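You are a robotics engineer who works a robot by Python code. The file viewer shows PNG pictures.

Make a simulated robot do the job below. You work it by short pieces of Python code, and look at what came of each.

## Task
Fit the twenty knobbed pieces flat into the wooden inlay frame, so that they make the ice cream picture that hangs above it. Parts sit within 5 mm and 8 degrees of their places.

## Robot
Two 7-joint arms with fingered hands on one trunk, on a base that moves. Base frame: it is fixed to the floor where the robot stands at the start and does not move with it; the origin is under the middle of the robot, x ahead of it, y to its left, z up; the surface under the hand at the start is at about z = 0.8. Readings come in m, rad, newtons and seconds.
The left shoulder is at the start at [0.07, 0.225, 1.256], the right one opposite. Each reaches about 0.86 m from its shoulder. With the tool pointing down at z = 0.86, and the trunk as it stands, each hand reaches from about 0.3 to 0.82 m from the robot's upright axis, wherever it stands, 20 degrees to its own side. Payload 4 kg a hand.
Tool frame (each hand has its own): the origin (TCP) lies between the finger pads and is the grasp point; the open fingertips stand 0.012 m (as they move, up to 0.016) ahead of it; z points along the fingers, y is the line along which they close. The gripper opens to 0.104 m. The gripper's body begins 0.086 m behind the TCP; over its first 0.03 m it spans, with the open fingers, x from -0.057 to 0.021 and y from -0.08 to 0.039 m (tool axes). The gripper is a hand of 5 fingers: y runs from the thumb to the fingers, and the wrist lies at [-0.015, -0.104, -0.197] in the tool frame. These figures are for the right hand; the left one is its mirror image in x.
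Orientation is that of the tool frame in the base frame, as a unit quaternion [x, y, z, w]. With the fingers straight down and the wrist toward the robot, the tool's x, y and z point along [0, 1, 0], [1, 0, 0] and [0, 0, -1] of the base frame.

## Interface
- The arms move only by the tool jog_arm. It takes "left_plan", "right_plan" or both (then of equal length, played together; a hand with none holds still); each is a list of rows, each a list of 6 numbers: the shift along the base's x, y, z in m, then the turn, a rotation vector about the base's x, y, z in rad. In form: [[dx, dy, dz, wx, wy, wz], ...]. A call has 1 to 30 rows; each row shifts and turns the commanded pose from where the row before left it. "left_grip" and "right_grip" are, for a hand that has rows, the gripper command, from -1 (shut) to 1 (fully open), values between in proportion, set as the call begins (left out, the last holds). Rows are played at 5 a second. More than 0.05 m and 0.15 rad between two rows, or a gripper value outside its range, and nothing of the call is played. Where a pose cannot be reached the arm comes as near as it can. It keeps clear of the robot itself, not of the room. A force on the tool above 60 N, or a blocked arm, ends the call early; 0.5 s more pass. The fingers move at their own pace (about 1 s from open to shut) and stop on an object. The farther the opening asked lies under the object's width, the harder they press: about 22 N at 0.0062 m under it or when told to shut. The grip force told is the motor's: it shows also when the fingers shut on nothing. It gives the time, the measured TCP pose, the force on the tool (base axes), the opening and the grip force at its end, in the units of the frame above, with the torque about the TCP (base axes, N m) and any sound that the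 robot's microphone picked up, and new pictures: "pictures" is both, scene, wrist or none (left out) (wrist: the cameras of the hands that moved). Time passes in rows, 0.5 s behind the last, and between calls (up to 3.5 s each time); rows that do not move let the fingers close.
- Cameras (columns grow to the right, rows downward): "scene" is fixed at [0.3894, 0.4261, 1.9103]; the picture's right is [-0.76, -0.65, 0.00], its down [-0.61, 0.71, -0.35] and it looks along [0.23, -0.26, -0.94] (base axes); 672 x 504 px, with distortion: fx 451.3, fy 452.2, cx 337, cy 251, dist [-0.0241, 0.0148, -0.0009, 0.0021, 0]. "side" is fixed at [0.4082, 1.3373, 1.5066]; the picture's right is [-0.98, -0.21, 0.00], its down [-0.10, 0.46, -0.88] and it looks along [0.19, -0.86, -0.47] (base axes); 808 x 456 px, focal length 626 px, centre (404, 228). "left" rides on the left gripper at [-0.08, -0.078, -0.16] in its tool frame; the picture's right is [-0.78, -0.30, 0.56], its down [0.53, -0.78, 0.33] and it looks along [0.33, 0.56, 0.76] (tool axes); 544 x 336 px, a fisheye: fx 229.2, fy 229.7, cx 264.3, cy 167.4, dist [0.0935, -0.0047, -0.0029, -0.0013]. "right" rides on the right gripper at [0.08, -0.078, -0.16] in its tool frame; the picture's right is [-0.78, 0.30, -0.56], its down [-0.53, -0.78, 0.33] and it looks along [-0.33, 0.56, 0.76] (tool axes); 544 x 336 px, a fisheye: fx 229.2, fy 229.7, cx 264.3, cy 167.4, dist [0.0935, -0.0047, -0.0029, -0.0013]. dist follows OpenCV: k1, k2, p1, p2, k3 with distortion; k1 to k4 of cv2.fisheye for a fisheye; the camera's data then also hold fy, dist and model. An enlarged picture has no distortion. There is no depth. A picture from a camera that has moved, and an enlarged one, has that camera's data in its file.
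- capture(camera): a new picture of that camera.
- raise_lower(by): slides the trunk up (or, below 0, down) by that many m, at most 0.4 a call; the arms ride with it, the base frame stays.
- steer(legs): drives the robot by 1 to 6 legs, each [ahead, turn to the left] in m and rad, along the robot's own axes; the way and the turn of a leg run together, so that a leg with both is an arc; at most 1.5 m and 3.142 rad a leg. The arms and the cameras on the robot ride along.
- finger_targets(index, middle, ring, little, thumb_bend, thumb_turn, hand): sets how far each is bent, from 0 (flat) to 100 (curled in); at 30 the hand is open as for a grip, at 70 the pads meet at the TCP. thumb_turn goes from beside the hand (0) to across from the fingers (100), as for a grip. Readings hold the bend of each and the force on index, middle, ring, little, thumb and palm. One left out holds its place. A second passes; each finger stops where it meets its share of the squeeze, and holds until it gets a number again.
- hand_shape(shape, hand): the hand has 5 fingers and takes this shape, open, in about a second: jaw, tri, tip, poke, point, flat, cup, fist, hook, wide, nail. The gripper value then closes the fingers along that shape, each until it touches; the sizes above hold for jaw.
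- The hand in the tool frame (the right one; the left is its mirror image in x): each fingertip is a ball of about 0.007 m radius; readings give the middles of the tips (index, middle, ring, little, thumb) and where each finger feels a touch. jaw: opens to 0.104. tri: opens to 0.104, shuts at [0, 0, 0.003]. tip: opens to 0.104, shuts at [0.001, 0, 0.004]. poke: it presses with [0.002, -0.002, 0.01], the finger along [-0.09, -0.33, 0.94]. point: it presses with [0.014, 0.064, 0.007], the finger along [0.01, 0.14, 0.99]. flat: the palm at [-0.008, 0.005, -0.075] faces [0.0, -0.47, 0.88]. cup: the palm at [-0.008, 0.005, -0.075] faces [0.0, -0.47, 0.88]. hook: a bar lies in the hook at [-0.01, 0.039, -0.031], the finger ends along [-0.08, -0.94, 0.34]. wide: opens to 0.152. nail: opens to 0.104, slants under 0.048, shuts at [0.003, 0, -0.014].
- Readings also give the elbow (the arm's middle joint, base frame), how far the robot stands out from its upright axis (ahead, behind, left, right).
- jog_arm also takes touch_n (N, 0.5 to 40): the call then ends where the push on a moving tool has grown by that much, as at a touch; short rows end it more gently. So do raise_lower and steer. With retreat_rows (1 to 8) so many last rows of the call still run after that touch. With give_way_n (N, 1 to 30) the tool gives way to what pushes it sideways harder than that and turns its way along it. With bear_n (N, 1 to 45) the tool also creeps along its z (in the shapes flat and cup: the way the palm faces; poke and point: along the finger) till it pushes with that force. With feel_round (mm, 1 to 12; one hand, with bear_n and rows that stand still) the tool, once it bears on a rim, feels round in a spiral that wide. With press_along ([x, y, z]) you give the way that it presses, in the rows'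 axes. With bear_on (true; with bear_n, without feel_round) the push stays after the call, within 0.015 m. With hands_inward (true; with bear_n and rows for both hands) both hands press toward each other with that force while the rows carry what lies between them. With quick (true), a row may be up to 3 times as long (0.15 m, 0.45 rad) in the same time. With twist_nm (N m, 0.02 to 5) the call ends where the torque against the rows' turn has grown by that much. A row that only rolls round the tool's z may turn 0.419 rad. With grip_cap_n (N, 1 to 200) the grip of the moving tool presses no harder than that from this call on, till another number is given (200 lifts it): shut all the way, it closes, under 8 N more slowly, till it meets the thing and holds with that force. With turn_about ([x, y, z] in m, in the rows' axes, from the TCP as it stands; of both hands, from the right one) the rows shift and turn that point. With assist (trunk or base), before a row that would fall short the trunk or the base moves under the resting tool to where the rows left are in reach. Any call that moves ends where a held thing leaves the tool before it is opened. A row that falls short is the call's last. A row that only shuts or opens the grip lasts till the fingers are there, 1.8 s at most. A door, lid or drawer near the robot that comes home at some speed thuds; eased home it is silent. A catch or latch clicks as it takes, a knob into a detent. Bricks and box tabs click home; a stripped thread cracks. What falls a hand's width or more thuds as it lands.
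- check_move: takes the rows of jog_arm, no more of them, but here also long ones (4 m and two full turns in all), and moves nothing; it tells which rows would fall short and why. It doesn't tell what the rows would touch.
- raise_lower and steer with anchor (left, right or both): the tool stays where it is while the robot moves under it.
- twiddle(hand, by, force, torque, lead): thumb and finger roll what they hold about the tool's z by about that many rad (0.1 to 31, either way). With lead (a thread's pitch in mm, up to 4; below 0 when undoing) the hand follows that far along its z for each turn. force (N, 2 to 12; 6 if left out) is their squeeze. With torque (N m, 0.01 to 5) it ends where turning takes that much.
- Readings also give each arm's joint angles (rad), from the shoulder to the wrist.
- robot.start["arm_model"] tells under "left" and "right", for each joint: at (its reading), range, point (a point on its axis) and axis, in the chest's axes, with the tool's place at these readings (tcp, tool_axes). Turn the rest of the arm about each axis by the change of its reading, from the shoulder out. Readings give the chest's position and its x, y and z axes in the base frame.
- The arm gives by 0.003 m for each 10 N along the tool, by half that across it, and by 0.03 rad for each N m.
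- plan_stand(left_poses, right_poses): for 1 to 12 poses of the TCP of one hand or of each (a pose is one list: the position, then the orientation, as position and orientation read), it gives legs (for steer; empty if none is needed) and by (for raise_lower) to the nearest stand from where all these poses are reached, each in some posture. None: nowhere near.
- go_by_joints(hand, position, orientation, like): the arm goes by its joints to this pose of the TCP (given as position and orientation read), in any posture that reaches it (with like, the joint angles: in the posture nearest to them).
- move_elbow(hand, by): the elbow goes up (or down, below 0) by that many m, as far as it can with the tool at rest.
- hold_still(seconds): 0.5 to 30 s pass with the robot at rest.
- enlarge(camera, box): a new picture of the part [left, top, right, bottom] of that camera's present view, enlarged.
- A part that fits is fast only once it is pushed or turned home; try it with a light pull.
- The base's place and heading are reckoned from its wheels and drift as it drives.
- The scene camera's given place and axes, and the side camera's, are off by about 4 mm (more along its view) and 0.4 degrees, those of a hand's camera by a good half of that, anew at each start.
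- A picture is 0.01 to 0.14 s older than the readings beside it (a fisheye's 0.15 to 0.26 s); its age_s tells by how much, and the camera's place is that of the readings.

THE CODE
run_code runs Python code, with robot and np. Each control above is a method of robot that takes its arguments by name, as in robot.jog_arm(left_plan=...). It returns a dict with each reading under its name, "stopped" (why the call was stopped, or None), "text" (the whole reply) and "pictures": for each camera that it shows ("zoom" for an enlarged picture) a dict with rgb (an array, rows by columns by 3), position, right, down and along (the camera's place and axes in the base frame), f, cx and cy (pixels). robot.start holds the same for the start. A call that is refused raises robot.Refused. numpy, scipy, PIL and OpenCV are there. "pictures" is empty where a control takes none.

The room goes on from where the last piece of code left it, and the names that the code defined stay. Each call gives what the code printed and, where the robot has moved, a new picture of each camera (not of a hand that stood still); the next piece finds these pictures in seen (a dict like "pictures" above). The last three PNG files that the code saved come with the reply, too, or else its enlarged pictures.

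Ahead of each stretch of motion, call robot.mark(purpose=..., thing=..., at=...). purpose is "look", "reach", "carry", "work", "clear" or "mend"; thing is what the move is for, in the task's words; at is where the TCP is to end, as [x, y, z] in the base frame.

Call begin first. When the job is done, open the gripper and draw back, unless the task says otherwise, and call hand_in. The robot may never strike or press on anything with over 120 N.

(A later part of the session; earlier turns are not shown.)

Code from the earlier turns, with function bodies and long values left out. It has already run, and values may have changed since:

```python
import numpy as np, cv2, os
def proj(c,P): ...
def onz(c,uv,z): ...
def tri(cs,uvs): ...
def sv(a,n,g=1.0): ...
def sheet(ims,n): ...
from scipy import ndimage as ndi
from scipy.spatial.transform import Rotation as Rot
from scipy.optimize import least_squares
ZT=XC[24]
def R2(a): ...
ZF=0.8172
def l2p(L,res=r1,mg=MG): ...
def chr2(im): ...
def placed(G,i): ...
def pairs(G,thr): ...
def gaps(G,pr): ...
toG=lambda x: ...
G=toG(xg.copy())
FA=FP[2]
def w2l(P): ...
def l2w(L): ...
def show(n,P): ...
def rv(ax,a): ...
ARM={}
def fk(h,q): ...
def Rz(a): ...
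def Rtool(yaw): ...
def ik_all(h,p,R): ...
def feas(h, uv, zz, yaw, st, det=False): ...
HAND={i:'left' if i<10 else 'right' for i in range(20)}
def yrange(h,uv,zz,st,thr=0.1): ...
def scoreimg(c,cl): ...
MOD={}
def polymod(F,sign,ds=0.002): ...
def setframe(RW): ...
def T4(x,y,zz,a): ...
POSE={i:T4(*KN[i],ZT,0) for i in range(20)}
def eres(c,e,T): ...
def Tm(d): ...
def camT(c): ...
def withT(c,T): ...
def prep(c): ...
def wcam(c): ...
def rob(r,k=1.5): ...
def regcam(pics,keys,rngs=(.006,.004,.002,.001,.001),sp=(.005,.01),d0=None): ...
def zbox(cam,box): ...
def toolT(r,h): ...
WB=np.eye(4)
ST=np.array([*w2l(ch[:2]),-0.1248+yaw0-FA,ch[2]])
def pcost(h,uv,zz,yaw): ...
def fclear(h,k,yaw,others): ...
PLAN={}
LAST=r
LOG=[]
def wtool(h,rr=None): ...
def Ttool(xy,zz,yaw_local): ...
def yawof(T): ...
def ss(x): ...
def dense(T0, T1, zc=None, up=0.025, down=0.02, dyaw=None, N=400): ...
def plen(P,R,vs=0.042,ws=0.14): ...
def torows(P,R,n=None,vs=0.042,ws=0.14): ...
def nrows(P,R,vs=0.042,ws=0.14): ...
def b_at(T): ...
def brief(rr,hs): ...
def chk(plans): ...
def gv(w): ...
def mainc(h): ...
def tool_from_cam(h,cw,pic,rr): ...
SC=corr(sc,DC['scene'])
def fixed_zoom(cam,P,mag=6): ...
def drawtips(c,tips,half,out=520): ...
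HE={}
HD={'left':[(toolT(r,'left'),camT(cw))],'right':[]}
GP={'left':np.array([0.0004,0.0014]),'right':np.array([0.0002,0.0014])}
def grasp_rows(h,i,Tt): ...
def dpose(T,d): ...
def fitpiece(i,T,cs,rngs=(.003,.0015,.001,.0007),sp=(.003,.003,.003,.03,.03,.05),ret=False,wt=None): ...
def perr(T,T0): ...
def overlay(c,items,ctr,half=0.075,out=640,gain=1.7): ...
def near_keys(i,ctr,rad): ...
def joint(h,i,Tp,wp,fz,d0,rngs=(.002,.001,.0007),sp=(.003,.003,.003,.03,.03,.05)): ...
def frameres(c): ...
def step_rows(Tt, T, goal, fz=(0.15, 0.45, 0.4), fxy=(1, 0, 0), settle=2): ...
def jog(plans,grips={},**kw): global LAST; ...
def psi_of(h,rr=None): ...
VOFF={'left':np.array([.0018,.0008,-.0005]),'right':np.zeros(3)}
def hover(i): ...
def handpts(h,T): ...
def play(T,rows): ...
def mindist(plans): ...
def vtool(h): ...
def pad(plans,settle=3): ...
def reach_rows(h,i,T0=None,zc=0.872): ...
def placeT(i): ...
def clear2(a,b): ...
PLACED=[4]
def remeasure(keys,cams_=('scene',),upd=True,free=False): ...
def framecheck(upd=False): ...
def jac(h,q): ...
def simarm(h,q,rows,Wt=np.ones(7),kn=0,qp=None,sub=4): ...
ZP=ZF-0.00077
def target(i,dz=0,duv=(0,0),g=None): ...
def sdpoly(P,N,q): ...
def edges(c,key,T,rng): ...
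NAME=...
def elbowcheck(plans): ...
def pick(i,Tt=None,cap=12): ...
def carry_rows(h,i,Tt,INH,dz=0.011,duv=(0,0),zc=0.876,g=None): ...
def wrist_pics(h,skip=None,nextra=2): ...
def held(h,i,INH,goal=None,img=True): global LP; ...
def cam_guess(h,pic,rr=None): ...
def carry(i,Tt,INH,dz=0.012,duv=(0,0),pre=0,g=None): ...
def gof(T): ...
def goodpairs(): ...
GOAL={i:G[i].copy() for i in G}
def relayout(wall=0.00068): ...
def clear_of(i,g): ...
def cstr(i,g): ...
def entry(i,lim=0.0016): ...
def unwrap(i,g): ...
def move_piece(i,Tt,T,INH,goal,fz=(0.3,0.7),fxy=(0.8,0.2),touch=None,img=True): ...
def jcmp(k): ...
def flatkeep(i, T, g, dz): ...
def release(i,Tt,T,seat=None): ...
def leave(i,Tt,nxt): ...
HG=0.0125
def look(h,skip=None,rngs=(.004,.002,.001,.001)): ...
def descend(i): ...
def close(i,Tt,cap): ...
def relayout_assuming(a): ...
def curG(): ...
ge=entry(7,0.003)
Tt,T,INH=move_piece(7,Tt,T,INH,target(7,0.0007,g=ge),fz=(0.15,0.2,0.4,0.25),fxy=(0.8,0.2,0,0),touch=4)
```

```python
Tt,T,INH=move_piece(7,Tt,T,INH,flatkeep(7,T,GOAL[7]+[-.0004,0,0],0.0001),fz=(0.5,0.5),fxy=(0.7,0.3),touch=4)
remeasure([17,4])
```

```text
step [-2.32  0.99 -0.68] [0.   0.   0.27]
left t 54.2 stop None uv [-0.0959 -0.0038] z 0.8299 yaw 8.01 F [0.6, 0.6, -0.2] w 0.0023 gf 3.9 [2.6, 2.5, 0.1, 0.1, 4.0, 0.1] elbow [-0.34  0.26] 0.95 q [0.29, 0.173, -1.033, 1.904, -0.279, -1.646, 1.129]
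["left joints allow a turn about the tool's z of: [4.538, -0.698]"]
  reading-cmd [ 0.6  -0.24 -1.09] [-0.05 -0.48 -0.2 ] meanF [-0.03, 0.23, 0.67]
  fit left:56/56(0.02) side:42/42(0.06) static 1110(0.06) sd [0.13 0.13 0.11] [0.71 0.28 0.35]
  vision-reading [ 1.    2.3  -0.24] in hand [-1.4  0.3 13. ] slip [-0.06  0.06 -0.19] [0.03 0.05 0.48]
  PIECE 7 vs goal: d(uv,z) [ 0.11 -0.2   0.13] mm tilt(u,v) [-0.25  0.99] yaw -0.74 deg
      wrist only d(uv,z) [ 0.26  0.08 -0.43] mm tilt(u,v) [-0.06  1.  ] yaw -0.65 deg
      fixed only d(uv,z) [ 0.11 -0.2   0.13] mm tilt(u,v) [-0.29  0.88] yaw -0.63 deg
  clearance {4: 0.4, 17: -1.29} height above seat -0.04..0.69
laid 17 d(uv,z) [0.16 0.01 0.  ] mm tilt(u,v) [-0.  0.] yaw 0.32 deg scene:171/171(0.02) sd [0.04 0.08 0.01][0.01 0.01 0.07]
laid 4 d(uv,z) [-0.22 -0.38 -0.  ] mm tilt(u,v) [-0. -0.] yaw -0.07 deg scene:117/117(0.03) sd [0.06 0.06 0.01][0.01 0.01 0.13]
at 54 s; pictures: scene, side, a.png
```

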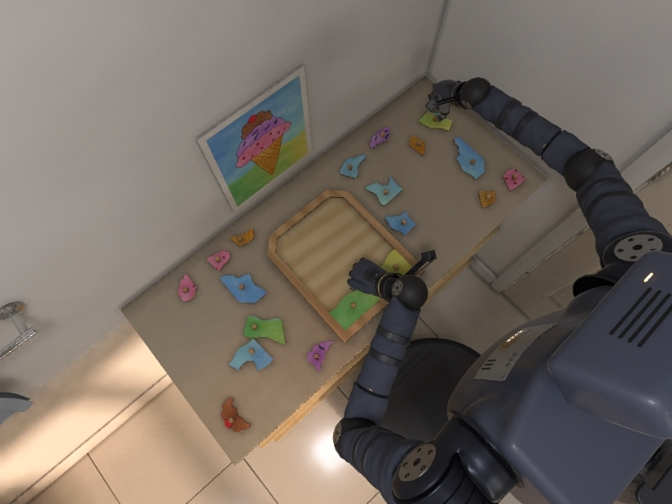

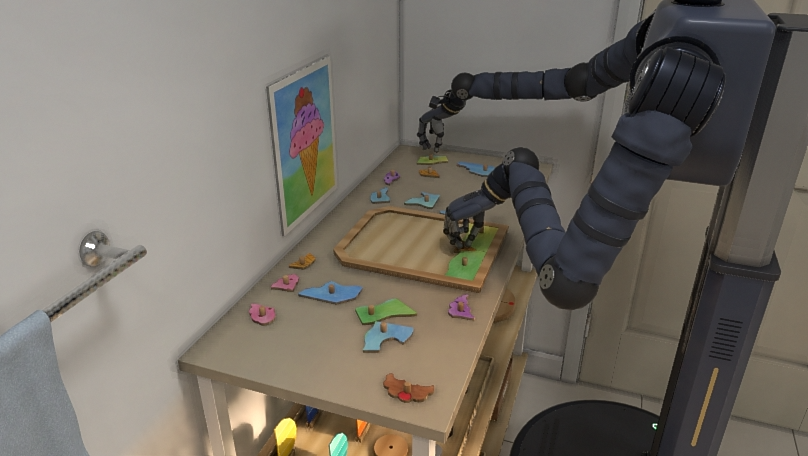

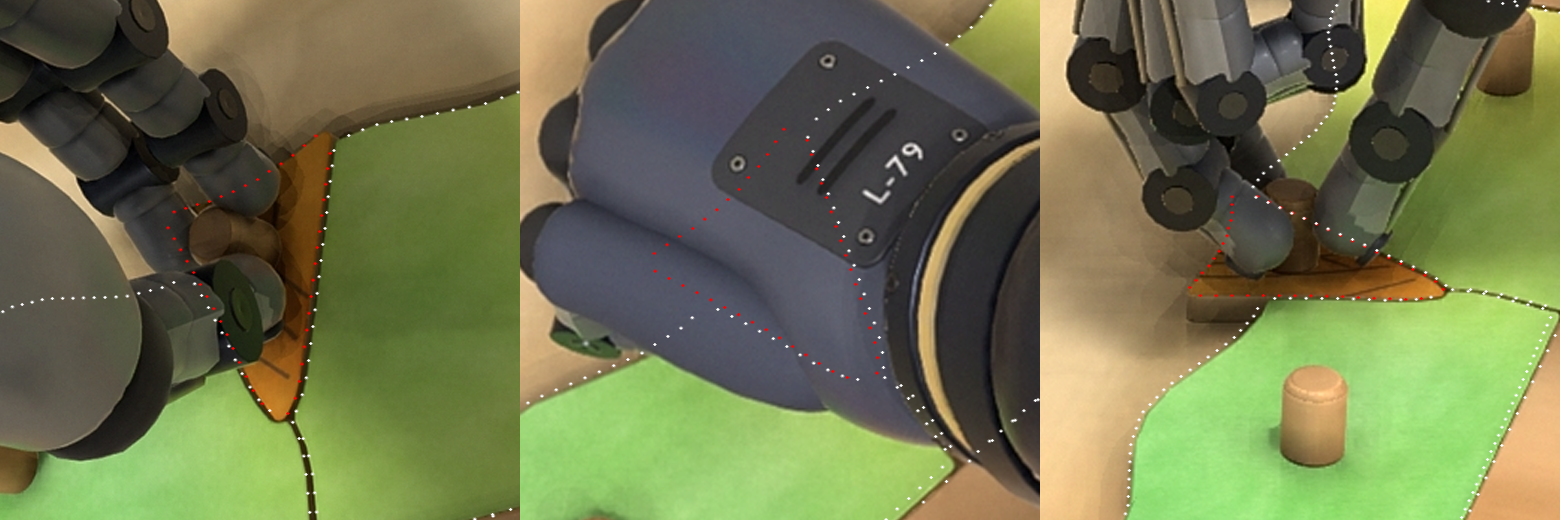

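```python
Tt=release(7,Tt,T)
leave(7,Tt,5)
remeasure([7,17])
def refit():
    global WB
    D={h:HD[h][(1 if h=='left' else 0):] for h in HD}
    def f(x):
        W=WB@Tm(x[:6]);r=[]
        for k,h in enumerate(('left','right')):
            H=HE[h]@Tm(x[6+6*k:12+6*k])
            for Tr,X in D[h]:
                A=W@Tr;B=X@H
                r+=[(A[:3,3]-B[:3,3])/0.0008,Rot.from_matrix(A[:3,:3]@B[:3,:3].T).as_rotvec()/0.002]
        return np.r_[np.concatenate(r),x/np.tile([.004]*3+[.004]*3,3)*np.r_[1,1,1,3,3,1,[1,1,8,1,1,1]*2]]
    s=least_squares(f,np.zeros(18),x_scale=.001,loss='soft_l1');x=s.x
    print('refit',np.round(x.reshape(3,6)*1e3,2),'rms',np.std(s.fun))
    WB=WB@Tm(x[:6])
    for k,h in enumerate(('left','right')):
        D_=Tm(x[6+6*k:12+6*k]);HE[h]=HE[h]@D_;GP[h]=(np.linalg.inv(D_)@np.r_[GP[h],HG,1])[:2];VOFF[h]=np.zeros(3)
    print(GP)
refit()
def tiny(): sv(np.zeros((8,8,3)),'a.png')
def topview(res=0.0004):
    cs=[fixed_zoom('scene',np.r_[l2w([a,b]),ZF],5) for a in(-.085,.085) for b in(-.065,.065)]
    U=np.arange(.175,-.175,-res);V=np.arange(.145,-.145,-res)
    L=np.stack(np.broadcast_arrays(U[:,None],V[None,:]),-1);P=np.dstack([l2w(L),np.full(L.shape[:2],ZP)])
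    out=np.zeros(L.shape[:2]+(3,),np.uint8);best=np.full(L.shape[:2],-1e9)
    for c in cs:
        uv=proj(c,P).astype(np.float32);h,w=c['rgb'].shape[:2]
        s=np.minimum(np.minimum(uv[...,0],w-1-uv[...,0]),np.minimum(uv[...,1],h-1-uv[...,1]));ok=(s>0)&(s>best)
        out[ok]=cv2.remap(c['rgb'],uv[...,0],uv[...,1],cv2.INTER_CUBIC)[ok];best[ok]=s[ok]
    return out
tiny()
```

```text
left t 55.7 stop None uv [-0.096  -0.0039] z 0.8297 yaw 8.17 F [-1.4, 0.8, -0.3] w 0.0206 gf 0.1 [0.0, 0.1, 0.0, 0.0, 0.1, 0.0] elbow [-0.34  0.26] 0.95 q [0.288, 0.171, -1.033, 1.902, -0.279, -1.646, 1.131]
["left joints allow a turn about the tool's z of: [4.538, -0.698]"]
  reading-cmd [ 0.5  -0.24 -1.29] [-0.05 -0.48 -0.03] meanF [-0.06, -0.23, 0.37]
  sim left elbow end [-0.35  0.49] 1.08 min v 0.259 min z over table 9.00 q [ 0.43  0.97 -0.72  1.73  1.07 -0.83 -0.12] margin 0.79
13 rows, gap 0.15 every row is in reach

left t 58.5 stop None uv [0.0046 0.2797] z 0.8482 yaw -34.90 F [0.9, -0.3, 0.3] w 0.0209 gf 0.1 [0.0, 0.0, 0.0, 0.0, 0.0, 0.1] elbow [-0.35  0.49] 1.09 q [0.431, 0.97, -0.714, 1.721, 1.08, -0.836, -0.127]
["left joints allow a turn about the tool's z of: [2.967, -2.618]"]
  reading-cmd [1.68 0.8  0.49] [-0.14 -0.01 -0.45] meanF [0.87, -0.01, -0.04]
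laid 7 d(uv,z) [-0.6  -1.07  0.  ] mm tilt(u,v) [-0.  0.] yaw -1.19 deg scene:81/81(0.03) sd [0.09 0.06 0.01][0.01 0.01 0.22]
laid 17 d(uv,z) [ 0.17 -0.04  0.  ] mm tilt(u,v) [-0.  0.] yaw 0.34 deg scene:204/204(0.04) sd [0.04 0.06 0.01][0.01 0.01 0.07]
refit [[ 1.91  0.66 -1.03  0.2  -0.42  1.72]
 [-0.56 -1.62 -0.27 -2.18  0.57 -0.13]
 [ 0.17 -0.98  0.23 -0.79 -2.8  -1.84]] rms 0.8511109827042665
{'left': array([-0.00044349,  0.00279507]), 'right': array([0.00086051, 0.00247419])}
at 59 s; pictures: scene, left, side, a.png
```

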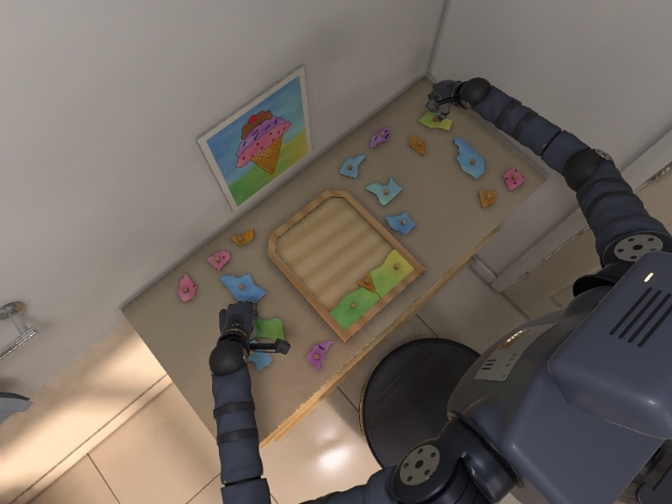

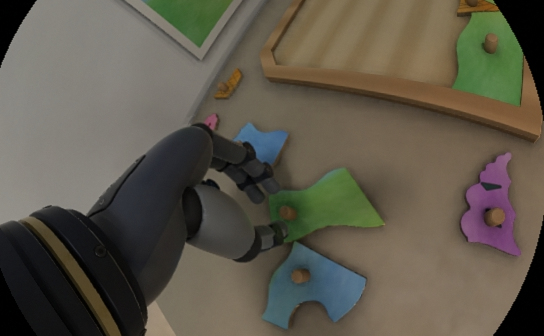

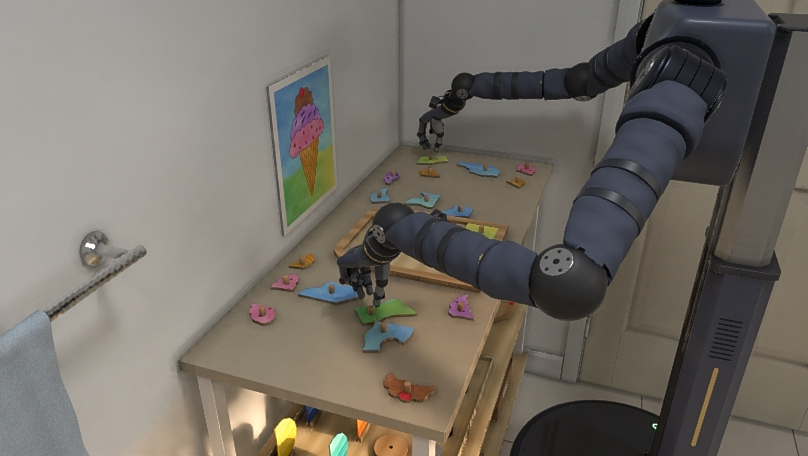

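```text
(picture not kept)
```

```python
GP['left'][1]=0.002;GP['right'][1]=0.002
import io,contextlib
def brief(rr,hs):
    for h in hs:
        T=wtool(h,rr);el=(WB@np.r_[rr[h+'_elbow'],1])[:3]
        print(h[0].upper(),'t',rr['time'],'stop',rr['stopped'],np.round(w2l(T[:3,3]),3),'z %.4f yaw %.1f'%(T[2,3],np.degrees(yawof(T))),'F',rr.get(h+'_mean force',rr[h+'_force']),'w',rr[h+'_gripper_width'],'gf',rr[h+'_grasp_force'],[rr[h+'_finger forces'][k] for k in(0,1,4)],'elb',np.round(w2l(el),2),round(el[2],2))
    ex=[l for l in rr['text'].split('\n') if not l.startswith(('left_','right_','time','trunk travel','robot x','stands out','chest ','left joints allow','right joints allow'))]
    if ex: print(ex)
def jog(plans,grips={},**kw):
    global LAST
    a={h+'_plan':np.asarray(p).tolist() for h,p in plans.items()};a.update({h+'_grip':float(g) for h,g in grips.items()})
    LAST=robot.jog_arm(**a,**kw);LOG.append((plans,grips,kw,LAST));brief(LAST,list(plans));return LAST
def quiet(f,*a,**k):
    with contextlib.redirect_stdout(io.StringIO()): return f(*a,**k)
def elbowcheck(plans):
    ok=True
    for h,rows in plans.items():
        q,E=simarm(h,LAST[h+'_joint angles'],rows);El=E[:,:2]+ST[:2];Ez=E[:,2]+ST[3]
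        rng=ARM[h]['rng'];mar=np.minimum(q-rng[:,0],rng[:,1]-q);over=El[:,0]>-0.27
        print('  sim elbow end',np.round(El[-1],2),round(Ez[-1],2),'min v %.3f'%El[:,1].min(),'margin %.2f'%mar.min())
        if El[:,1].min()<-0.51 or (over.any() and Ez[over].min()<0.91): ok=False
    return ok
def grasp_rows(h,i,Tt):
    k=POSE[i][:3,3];tgt=k-Tt[:3,:2]@GP[h];tgt[2]=k[2]+HG
    d=tgt-Tt[:3,3]
    f=np.array([0.45,0.38,0.17]);g=np.array([0.8,0.2,0])
    D=np.c_[np.outer(g,d[:2]+R2(FA)@[0.0004,0]),f*d[2]]@WB[:3,:3]
    T=Tt.copy();T[:3,3]=tgt
    return np.c_[D,np.zeros((3,3))],T
def fetch(i,cap=7,lim=0.002,dz=0.012):
    h=HAND[i];relayout();ge=entry(i,lim)
    Tt,k=descend(i)
    assert abs(k[0]-GP[h][0])<0.002 and abs(k[1]-GP[h][1])<0.0025 and 0.011<k[2]<0.0142,'off the knob'
    r=jog({h:np.zeros((5,6))},{h:-1},grip_cap_n=cap)
    assert min(r[h+'_finger forces'][k] for k in(0,1,4))>0.8,'weak grip'
    Tt,T,INH=quiet(held,h,i,np.linalg.inv(Tt)@POSE[i],POSE[i],False);print('  gripped:',perr(T,POSE[i]),np.round(INH[:3,3]*1e3,1))
    # the piece is still flat on the table
    Tf=dpose(POSE[i],np.r_[T[:3,3]-POSE[i][:3,3],0,0,Rot.from_matrix(T[:3,:3]@POSE[i][:3,:3].T).as_rotvec()[2]]);INH=np.linalg.inv(Tt)@Tf
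    return (*carry(i,Tt,INH,dz,g=ge),ge)
Tt,T,INH,ge=fetch(14)
```

```text
tightest planned gaps [(np.float64(0.81), (7, 2)), (np.float64(0.83), (17, 5)), (np.float64(0.84), (18, 13))]
  goal-nominal [-0.18 -0.2 ] 0.02 {4: 0.85, -1: 0.24} entry offset [1.14 1.41] -0.07 {4: 1.61, -1: 1.64}
  reg right 707 0.047 vision-reading [-1.67  3.94 -0.8 ] [-0.11  0.06  0.11]
R t 59.8 stop None [ 0.134 -0.491] z 0.8226 yaw -25.0 F [-0.2, -0.1, 0.17] w 0.0216 gf 0.0 [0.1, 0.0, 0.0] elb [-0.27 -0.44] 1.07
  reg right 510 0.038 vision-reading [-1.82  2.74 -1.26] [-0.14 -0.02  0.07]
  knob in tool [ 1.66  1.03 12.95] [[0.009, 0.0184, 0.0041], [-0.0091, 0.0187, 0.0039], [0.0, -0.0194, 0.0037]]
R t 61.9 stop None [ 0.134 -0.491] z 0.8226 yaw -25.0 F [-0.1, 0.01, 0.09] w 0.003 gf 5.6 [3.6, 1.7, 4.7] elb [-0.27 -0.44] 1.07
  gripped: d(uv,z) [ 2.06 -1.67  0.24] mm tilt(u,v) [ 0.36 -0.01] yaw 3.51 deg [ 0.8  3.6 12.8]
  sim elbow end [-0.3  -0.41] 1.02 min v -0.481 margin 0.55
18 rows, gap to other hand 0.25 every row is in reach

R t 63.3 stop stopped in row 5 (right hand): the held thing left the tool; the commanded pose is now the measured one [ 0.114 -0.446] z 0.8754 yaw -18.4 F [0.6, 0.0, 0.0] w 0.0 gf 6.8 [0.0, 0.0, 0.1] elb [-0.3  -0.47] 1.09
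['stopped in row 5 (right hand): the held thing left the tool; the commanded pose is now the measured one']
   None [[0.0093, 0.0057, 0.0045], [-0.0088, 0.0062, 0.0036], [0.0, -0.0045, 0.0034]]
  fit scene:5/6(0.13) static 35(0.07) sd [1.37 2.69 2.97] [1.72 1.72 2.55]
  vision-reading [-0.58  1.64  0.84] in hand [ 0.3  4.7 12.6] slip [-0.47  1.14 -0.2 ] [-0.   -0.02  2.69]
  PIECE 14 vs goal: d(uv,z) [ 173.69 -375.86   47.15] mm tilt(u,v) [-0.05  0.19] yaw -56.59 deg
      fixed only d(uv,z) [ 173.57 -375.97   47.19] mm tilt(u,v) [-0.06  0.23] yaw -57.76 deg
at 63 s; pictures: scene, right, side, a.png
```

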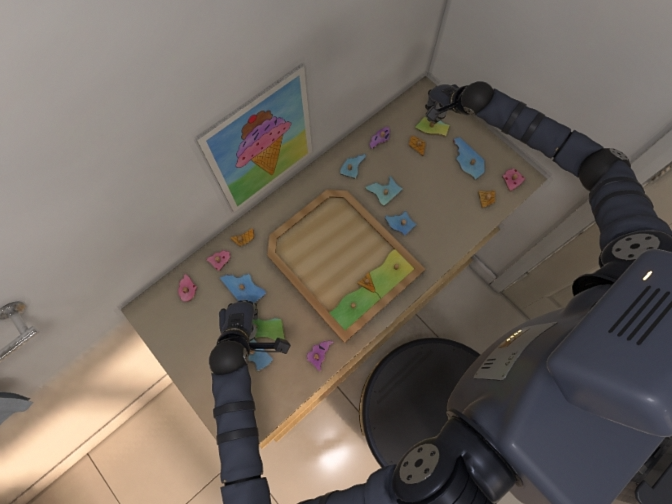

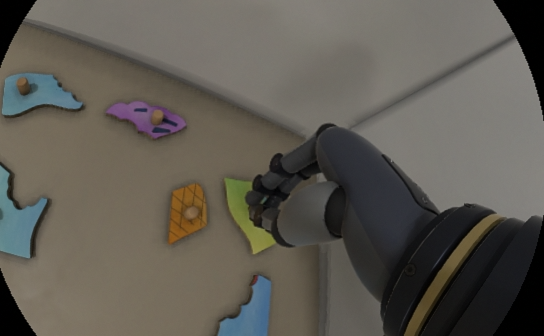

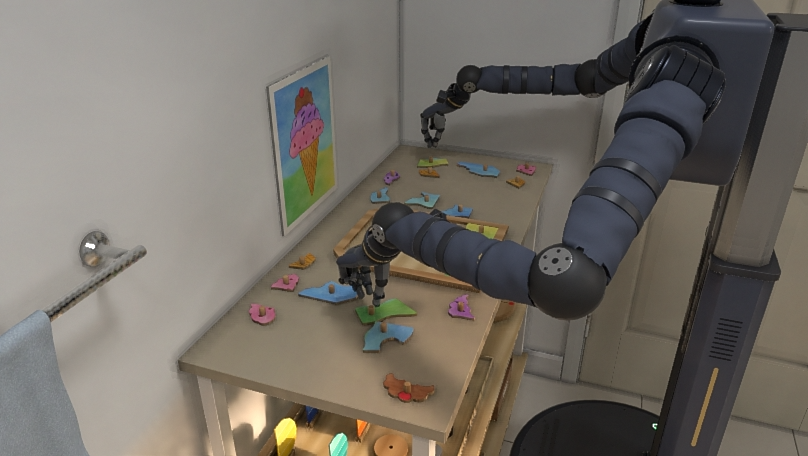

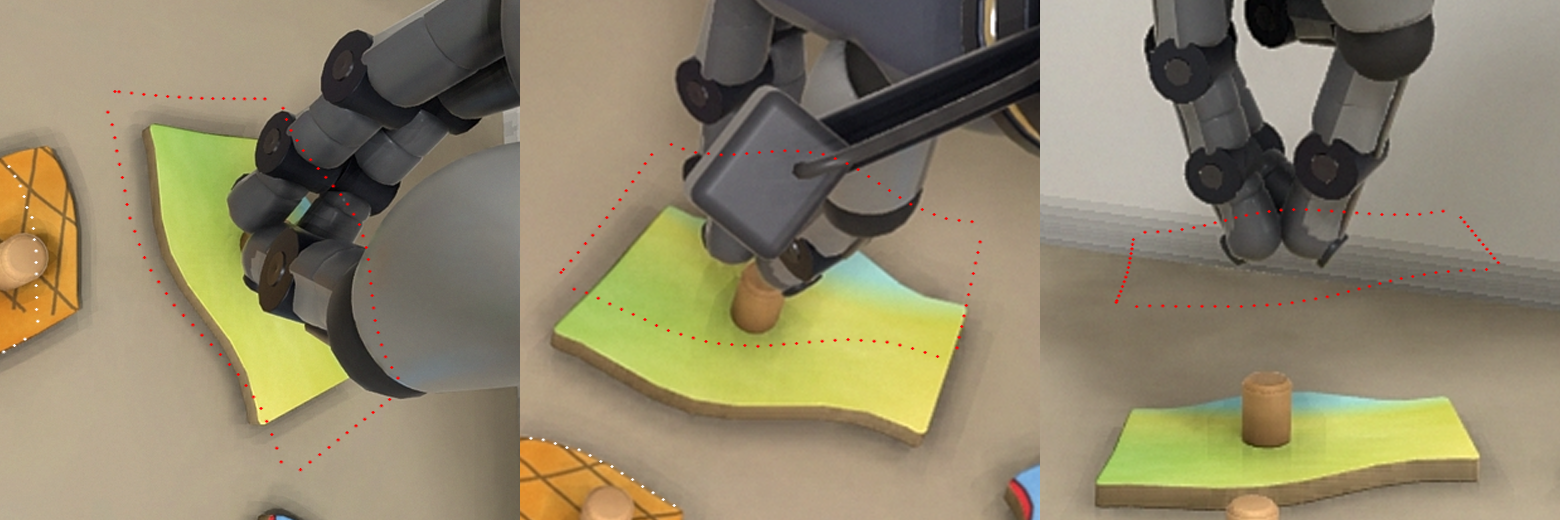

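```python
for l in LOG[-2:]:
    r=l[3];print(r.get('right_touch'),[r['right_fingertips'][k] for k in(0,1,4)],r['right_bend'],r['right_finger forces'])
HD['right'].pop()
def relocate(i,guess_xy,yaws=np.arange(-30,31,5),rad=0.012):
    cs=[prep(fixed_zoom(c,np.r_[guess_xy,ZT])) for c in('scene','side')];best=[]
    p,n,cl=MOD[i];p=p[::3];n=n[::3];a0=gof(POSE[i])[2]+FA
    for yw in np.radians(yaws):
        q=p@R2(a0+yw).T;nn=n@R2(a0+yw).T
        for dx in np.arange(-rad,rad+1e-6,.001):
            for dy in np.arange(-rad,rad+1e-6,.001):
                s=0
                for c in cs:
                    f=lambda o:ndi.map_coordinates(c['s_'+cl],proj(c,np.c_[q+guess_xy+[dx,dy]+nn*o,np.full(len(q),ZT)])[:,::-1].T,order=0,mode='nearest')
                    s+=np.mean(f(-.0012)-f(.0012))
                best.append((s,dx,dy,yw))
    s,dx,dy,yw=max(best)
    T,info=fitpiece(i,T4(guess_xy[0]+dx,guess_xy[1]+dy,ZT,a0+yw),cs,rngs=(.003,.0015,.001,.0007));print(perr(T,POSE[i]),info)
    T,info=fitpiece(i,T4(*T[:2,3],ZT,gof(T)[2]+FA),cs,rngs=(.001,.0007),sp=(.002,.002,1e-5,1e-4,1e-4,.03))
    sv(np.hstack([overlay(c,[(i,T,(255,0,0))],T[:3,3],0.06,400) for c in cs]),'a.png')
    return T
g=onz(SC,(432.5,124),ZT+.007)[0,:2]
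T14=relocate(14,g,np.arange(-20,21,4),0.008)
```

```text
[[0.0066, 0.0054, 0.004], [-0.0039, 0.0046, 0.0026], None, None, [0.0003, -0.0038, 0.0025]] [[0.0088, 0.0106, 0.004], [-0.0092, 0.0084, 0.003], [-0.0011, -0.009, 0.003]] [67.0, 70.0, 100.0, 100.0, 69.0, 100.0] [3.6, 1.7, 0.1, 0.1, 4.7, 0.0]
None [[0.0093, 0.0057, 0.0045], [-0.0088, 0.0062, 0.0036], [0.0, -0.0045, 0.0034]] [70.0, 70.0, 95.0, 96.0, 70.0, 100.0] [0.0, 0.0, 0.0, 0.1, 0.1, 0.0]
d(uv,z) [-6.810e+00  2.062e+01 -2.000e-02] mm tilt(u,v) [-0.01 -0.05] yaw 2.50 deg scene:172/172(0.05) side:170/170(0.05) sd [0.05 0.09 0.07][0.09 0.12 0.14]
at 63 s; pictures: a.png
```

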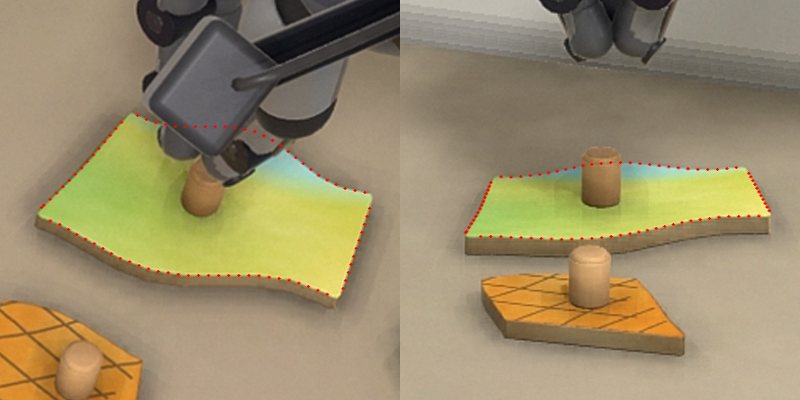

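```python
POSE[14]=T14;PLAN[14]=(PLAN[14][0],G[14][2]-gof(T14)[2]);print(np.degrees(PLAN[14]))
robot.mark(purpose='mend',thing=NAME[14],at=b_at(hover(14)))
LAST=robot.hand_shape(shape='tip',hand='right');print(LAST['right_fingertips'],LAST['right_gripper_width'])
GP['right']=np.array([0.001,0.0])
rows=torows(*dense(vtool('right'),hover(14)),n=4)
r=jog(pad({'right':rows},4),{'right':gv(0.023)});print(r['right_fingertips'],r['right_bend'])
Tt,wp=look('right')
tips=np.array(LAST['right_fingertips'])[[0,4]]@Tt[:3,:3].T+Tt[:3,3]
vs=[wp[0],fixed_zoom('scene',Tt[:3,3]),fixed_zoom('side',Tt[:3,3])]
sv(np.hstack([drawtips(c,tips,0.04*c['f']/np.linalg.norm(tips.mean(0)-c['position'])) for c in vs]),'a.png')
```

```text
[-25.          61.67070877]
[[0.001, 0.056, 0.0038], [-0.0087, -0.0045, -0.0458], [-0.0251, -0.0075, -0.0559], [-0.0357, -0.008, -0.0628], [-0.0002, -0.0547, 0.003]] 0.0965
R t 66.4 stop None [ 0.126 -0.47 ] z 0.8479 yaw -24.7 F [0.01, -0.16, -0.52] w 0.0239 gf 0.2 [0.0, 0.0, 0.0] elb [-0.28 -0.46] 1.08
[[0.0007, 0.0178, 0.0048], [-0.0079, -0.0036, -0.0475], [-0.0251, -0.0075, -0.0559], [-0.0353, -0.008, -0.0625], [-0.0005, -0.0189, 0.0032]] [61.0, 93.0, 95.0, 96.0, 61.0, 100.0]
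  reg right 895 0.038 vision-reading [-0.77  4.09 -0.71] [-0.05 -0.02  0.23]
at 66 s; pictures: scene, right, side, a.png
```

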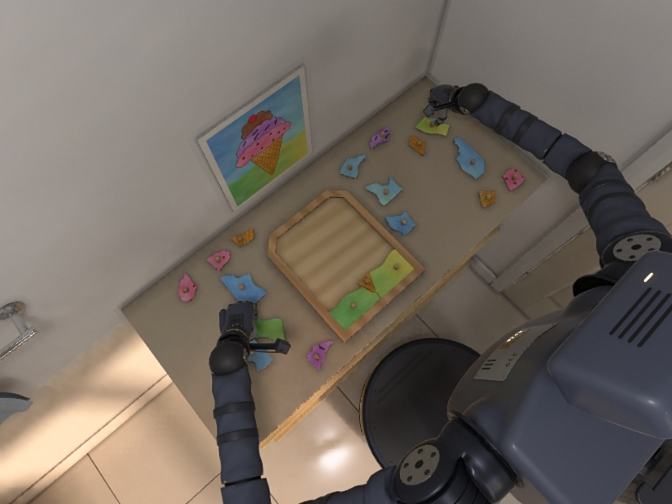

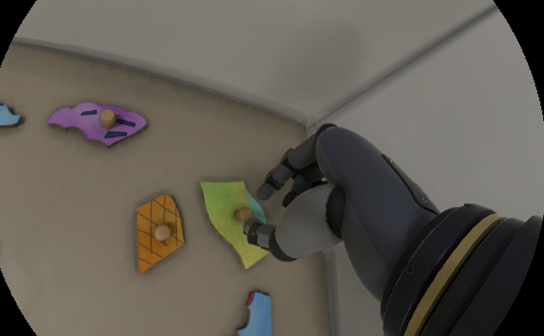

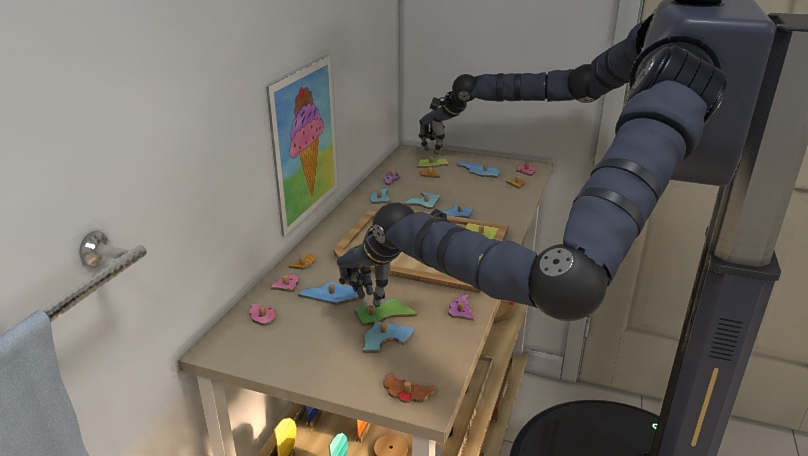

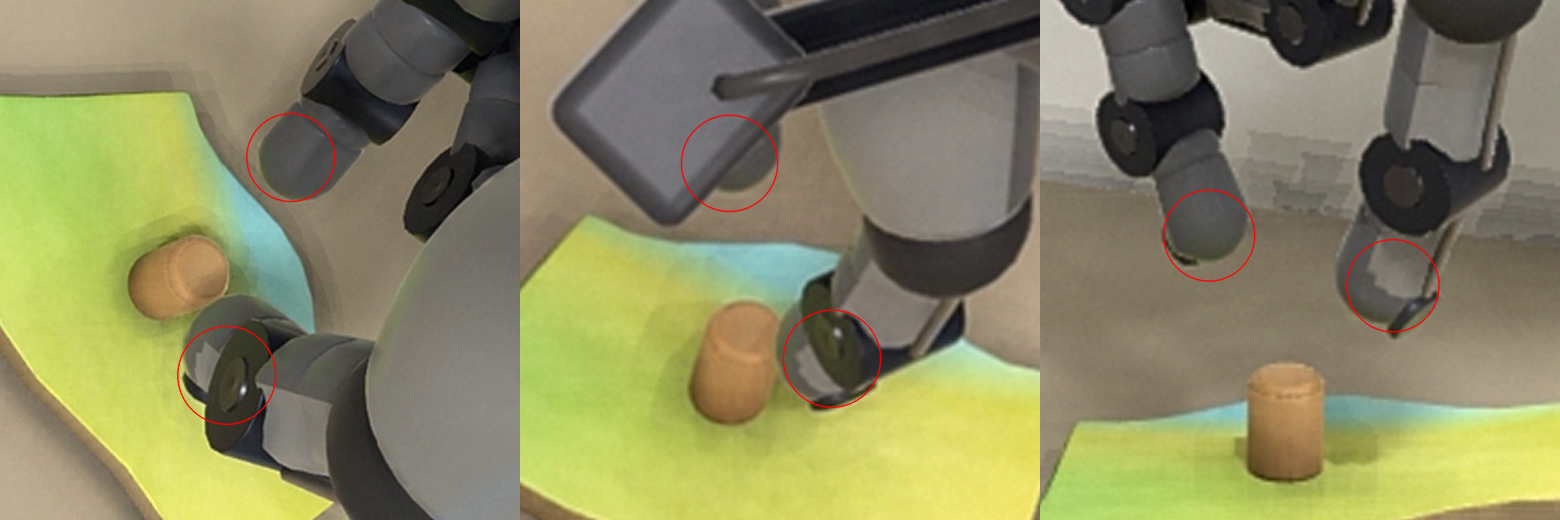

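```python
def untile(c,tips,xy,out=520):
    half=0.04*c['f']/np.linalg.norm(tips.mean(0)-c['position']);u,v=proj(c,tips.mean(0));k=out/(2*half)
    return (np.array(xy)-out/2)/k+[u,v]
P,e=tri(vs,[untile(c,tips,xy) for c,xy in zip(vs,[(300,158),(218,150),(165,220)])])
print('index',np.round((np.linalg.inv(Tt)@np.r_[P,1])[:3]*1e3,1),np.round(np.array(e)*1e3,2),LAST['right_fingertips'][0])
ims=[]
for c in vs:
    for t in tips:
        ims.append(drawtips(c,t[None],0.014*c['f']/np.linalg.norm(t-c['position']),350))
sv(sheet([ims[k] for k in(0,2,4,1,3,5)],3),'a.png')
```

```text
index [-0.  18.2  2.8] [0.68 0.44 0.85] [0.0007, 0.0178, 0.0048]
at 66 s; pictures: a.png
```

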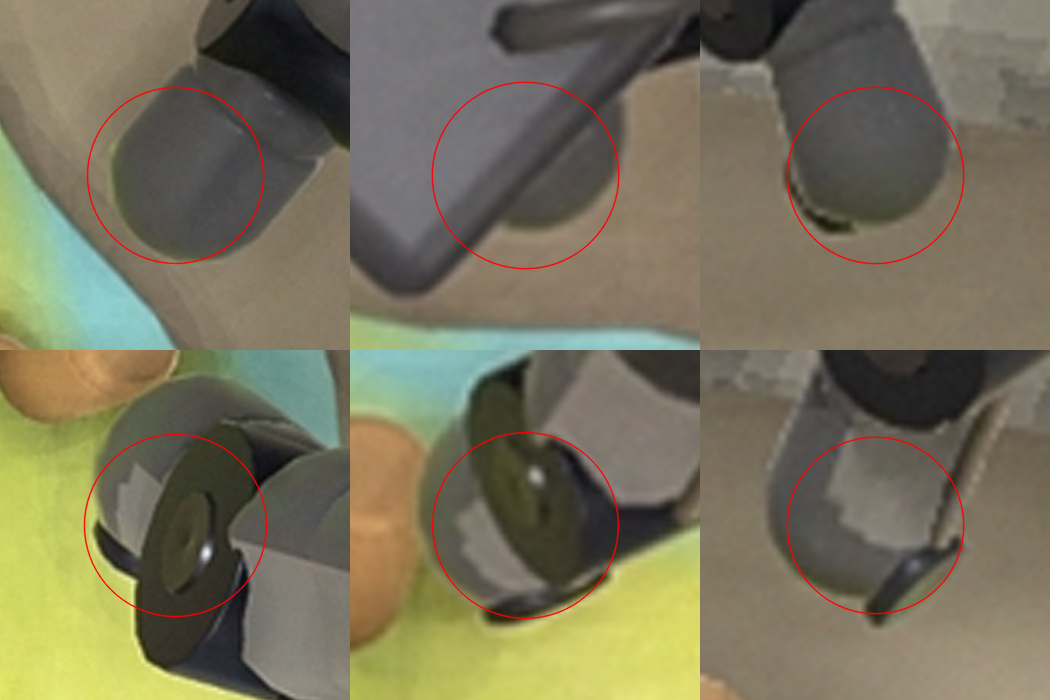

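```python
def unt(c,t,xy,out=350):
    half=0.014*c['f']/np.linalg.norm(t-c['position']);u,v=proj(c,t);k=out/(2*half)
    return (np.array(xy)-out/2)/k+[u,v]
for t,obs,k in[(tips[0],[(189,184),(197,152),(172,146)],0),(tips[1],[(187,117),(162,150),(157,160)],4)]:
    P,e=tri(vs,[unt(c,t,xy) for c,xy in zip(vs,obs)])
    print(np.round((np.linalg.inv(Tt)@np.r_[P,1])[:3]*1e3,1),np.round(np.array(e)*1e3,2),LAST['right_fingertips'][k])
    P,e=tri(vs[1:],[unt(c,t,xy) for c,xy in zip(vs[1:],obs[1:])])
    print(' fixed only',np.round((np.linalg.inv(Tt)@np.r_[P,1])[:3]*1e3,1),np.round(np.array(e)*1e3,2))
tiny()
```

```text
[ 0.1 17.6  2.6] [0.93 0.7  0.93] [0.0007, 0.0178, 0.0048]
 fixed only [-0.6 18.7  3.1] [0.58 0.58]
[ -0.4 -15.8   3. ] [1.46 0.73 0.92] [-0.0005, -0.0189, 0.0032]
 fixed only [ -0.1 -17.1   2.2] [0.09 0.09]
at 66 s; pictures: a.png
```

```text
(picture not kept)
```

```python
GP['right']=np.array([-0.0001,0.001]);HG=0.0113
Tt,k=descend(14)
assert abs(k[0]-GP['right'][0])<0.0012
r=jog({'right':np.zeros((5,6))},{'right':-1},grip_cap_n=12);print(r.get('right_touch'),[r['right_fingertips'][k] for k in(0,4)],r['right_bend'])
Tt,T,INH=held('right',14,np.linalg.inv(Tt)@POSE[14],POSE[14])
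```

```text
reg right 884 0.038 vision-reading [-0.77  4.09 -0.71] [-0.05 -0.02  0.23]
R t 67.7 stop None [ 0.129 -0.468] z 0.8199 yaw -24.7 F [0.0, 0.26, 0.13] w 0.0244 gf 0.1 [0.1, 0.1, 0.1] elb [-0.28 -0.44] 1.07
  reg right 677 0.039 vision-reading [-1.37  1.67 -0.53] [-0.02  0.02  0.22]
  knob in tool [-0.78 -0.13 10.99] [[0.0007, 0.0178, 0.0048], [-0.0079, -0.0036, -0.0475], [0.0004, -0.0201, 0.0029]]
R t 70.1 stop None [ 0.129 -0.468] z 0.8199 yaw -24.7 F [0.0, 0.07, -0.23] w 0.0093 gf 11.5 [10.9, 0.0, 10.9] elb [-0.28 -0.44] 1.07
[[-0.0004, 0.0068, 0.0036], None, None, None, [-0.0013, -0.0051, 0.0034]] [[0.001, 0.0111, 0.004], [0.0005, -0.0102, 0.0033]] [67.0, 100.0, 100.0, 100.0, 68.0, 100.0]
  fit right:170/171(0.04) right:76/76(0.03) scene:125/125(0.04) side:166/166(0.06) static 389(0.04) sd [0.04 0.07 0.06] [0.11 0.11 0.09]
  vision-reading [-1.43  1.82 -0.28] in hand [-1.5  2.5 10.9] slip [-0.68  2.66 -0.11] [ 0.66  0.21 -1.88]
  PIECE 14 vs goal: d(uv,z) [ 2.16 -1.57  0.36] mm tilt(u,v) [ 0.51 -0.48] yaw 1.86 deg
      wrist only d(uv,z) [ 2.2  -1.58  0.32] mm tilt(u,v) [ 0.6  -0.37] yaw 1.79 deg
      fixed only d(uv,z) [ 2.13 -1.55  0.39] mm tilt(u,v) [ 0.49 -0.42] yaw 1.86 deg
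at 70 s; pictures: scene, right, side, a.png
```

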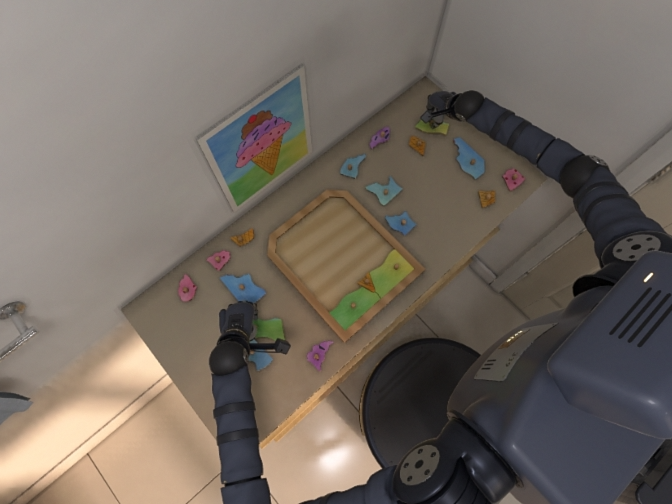

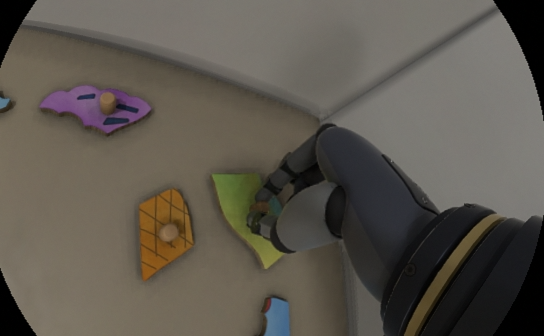

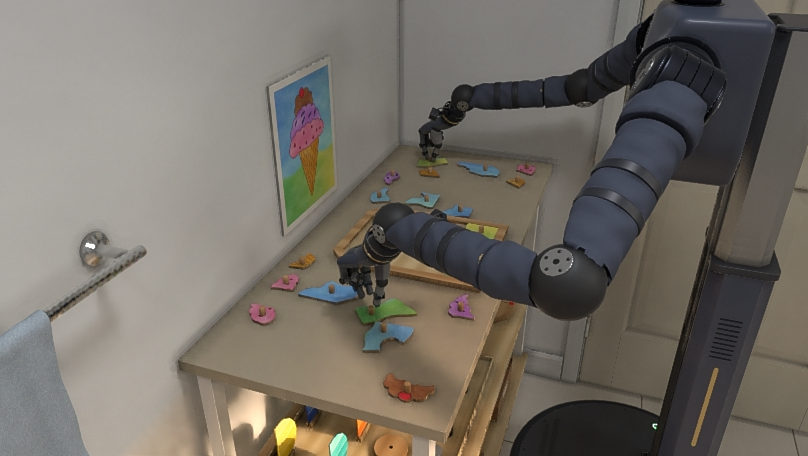

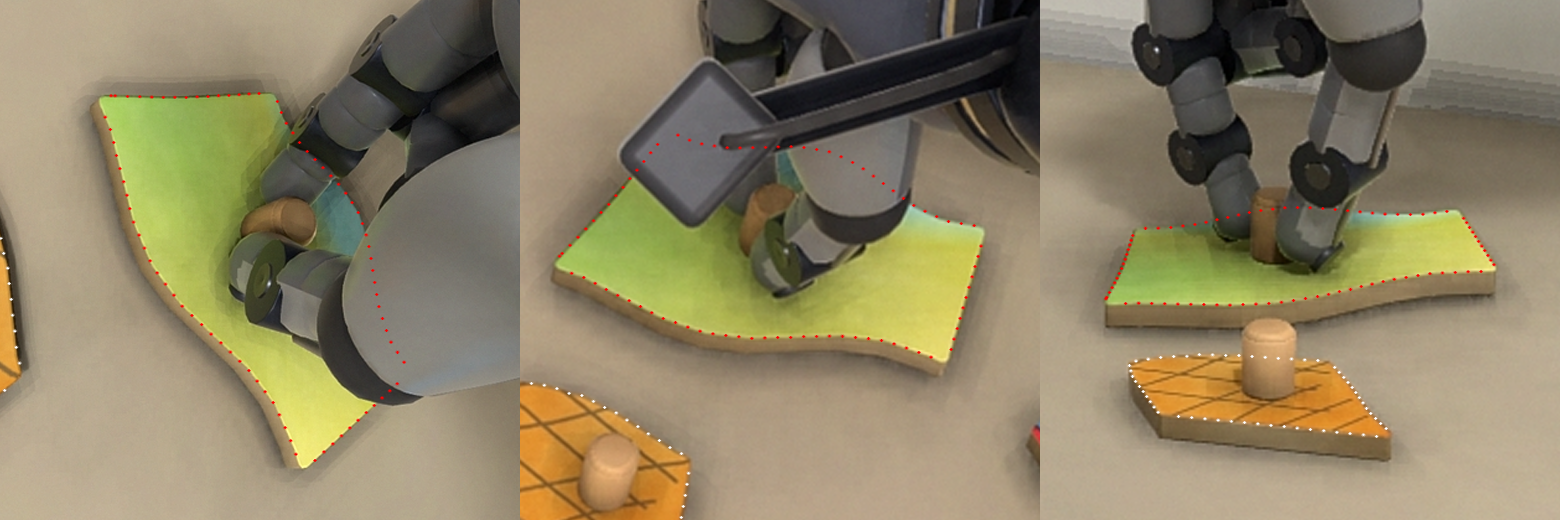

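```python
LAST=robot.hold_still(seconds=1.5);r=LAST;print(r.get('right_touch'),[r['right_fingertips'][k] for k in(0,4)],r['right_finger forces'],r['right_gripper_width'])
Tt,T,INH=held('right',14,INH,POSE[14],False);tiny()
```

```text
[[0.0001, 0.0073, 0.003], None, None, None, [0.0003, -0.0049, 0.0029]] [[0.001, 0.0111, 0.004], [0.0005, -0.0102, 0.0033]] [10.9, 0.1, 0.0, 0.1, 10.9, 0.0] 0.0093
  fit right:166/166(0.03) right:78/78(0.03) scene:119/119(0.05) side:163/163(0.05) static 399(0.04) sd [0.05 0.07 0.06] [0.11 0.11 0.09]
  vision-reading [-1.44  1.78 -0.26] in hand [-1.4  2.5 10.9] slip [ 0.02 -0.   -0.01] [ 0.04  0.01 -0.04]
  PIECE 14 vs goal: d(uv,z) [ 2.17 -1.59  0.38] mm tilt(u,v) [ 0.52 -0.49] yaw 1.90 deg
      wrist only d(uv,z) [ 2.2  -1.6   0.35] mm tilt(u,v) [ 0.6  -0.43] yaw 1.84 deg
      fixed only d(uv,z) [ 2.12 -1.55  0.43] mm tilt(u,v) [ 0.5  -0.43] yaw 1.89 deg
at 72 s; pictures: scene, side, a.png
```

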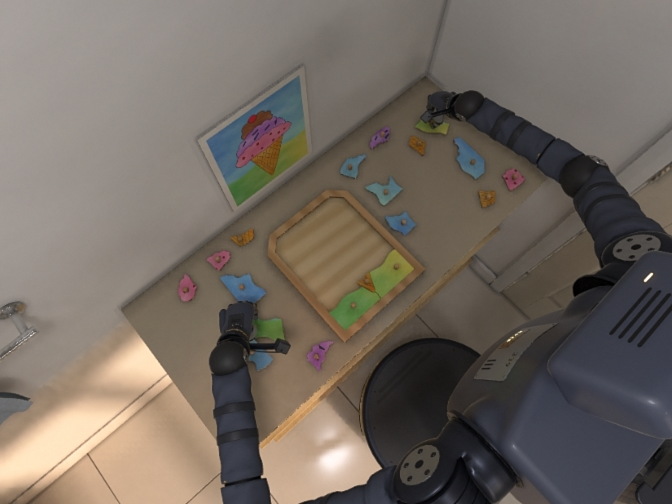

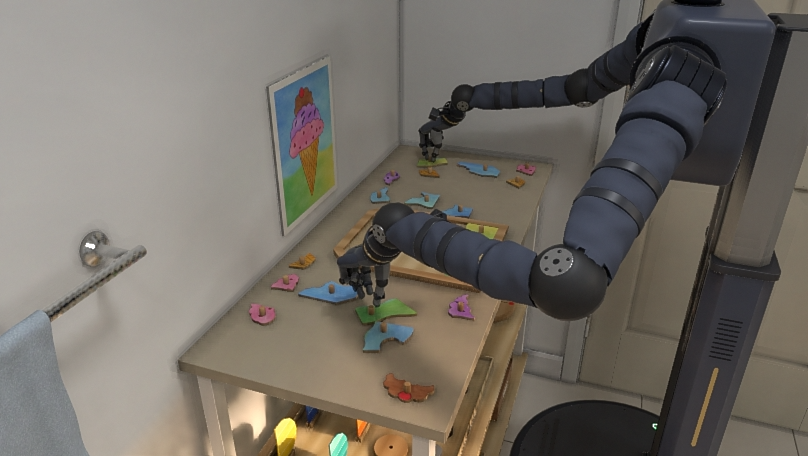

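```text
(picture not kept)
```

```python
GP['right']=np.array([0.0003,0.0023])
def flatINH(i,Tt,T):
    Tf=dpose(POSE[i],np.r_[T[:3,3]-POSE[i][:3,3],0,0,Rot.from_matrix(T[:3,:3]@POSE[i][:3,:3].T).as_rotvec()[2]]);return np.linalg.inv(Tt)@Tf
def carry(i,Tt,INH,dz=0.012,duv=(0,0),pre=0,g=None):
    h=HAND[i];rows,T1=carry_rows(h,i,Tt,INH,dz,duv,g=g)
    pl={h:rows};ok=elbowcheck(pl);t_=chk(pl);print(len(rows),'rows, gap to other hand',mindist(pl).min(),t_[:22])
    assert ok and t_.startswith('every row'),t_
    robot.mark(purpose='carry',thing=NAME[i],at=b_at(target(i,g=g)@np.linalg.inv(INH)))
    r=jog(pl);assert not r['stopped']
    return held(h,i,INH,target(i,g=g))
Tt,T,INH=carry(14,Tt,INH,0.013,g=ge)
```

```text
sim elbow end [-0.31 -0.41] 1.02 min v -0.478 margin 0.54
18 rows, gap to other hand 0.25 every row is in reach

R t 75.5 stop None [-0.058 -0.073] z 0.8390 yaw 34.9 F [-0.03, -0.25, -0.43] w 0.0092 gf 11.8 [10.6, 0.0, 10.7] elb [-0.31 -0.41] 1.02
  fit right:155/155(0.04) right:25/25(0.05) scene:106/106(0.05) side:44/46(0.06) static 1098(0.07) sd [0.05 0.06 0.1 ] [0.15 0.17 0.1 ]
  vision-reading [-0.61  0.84 -0.59] in hand [-1.4  2.5 10.8] slip [ 0.03 -0.02 -0.08] [0.6  0.01 0.1 ]
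  PIECE 14 vs goal: d(uv,z) [ 0.32 -2.24 11.26] mm tilt(u,v) [0.29 0.3 ] yaw -0.36 deg
      wrist only d(uv,z) [ 0.42 -2.23 11.13] mm tilt(u,v) [0.27 0.36] yaw -0.32 deg
      fixed only d(uv,z) [ 0.33 -2.31 11.16] mm tilt(u,v) [0.21 0.36] yaw -0.43 deg
at 76 s; pictures: scene, right, side, a.png
```

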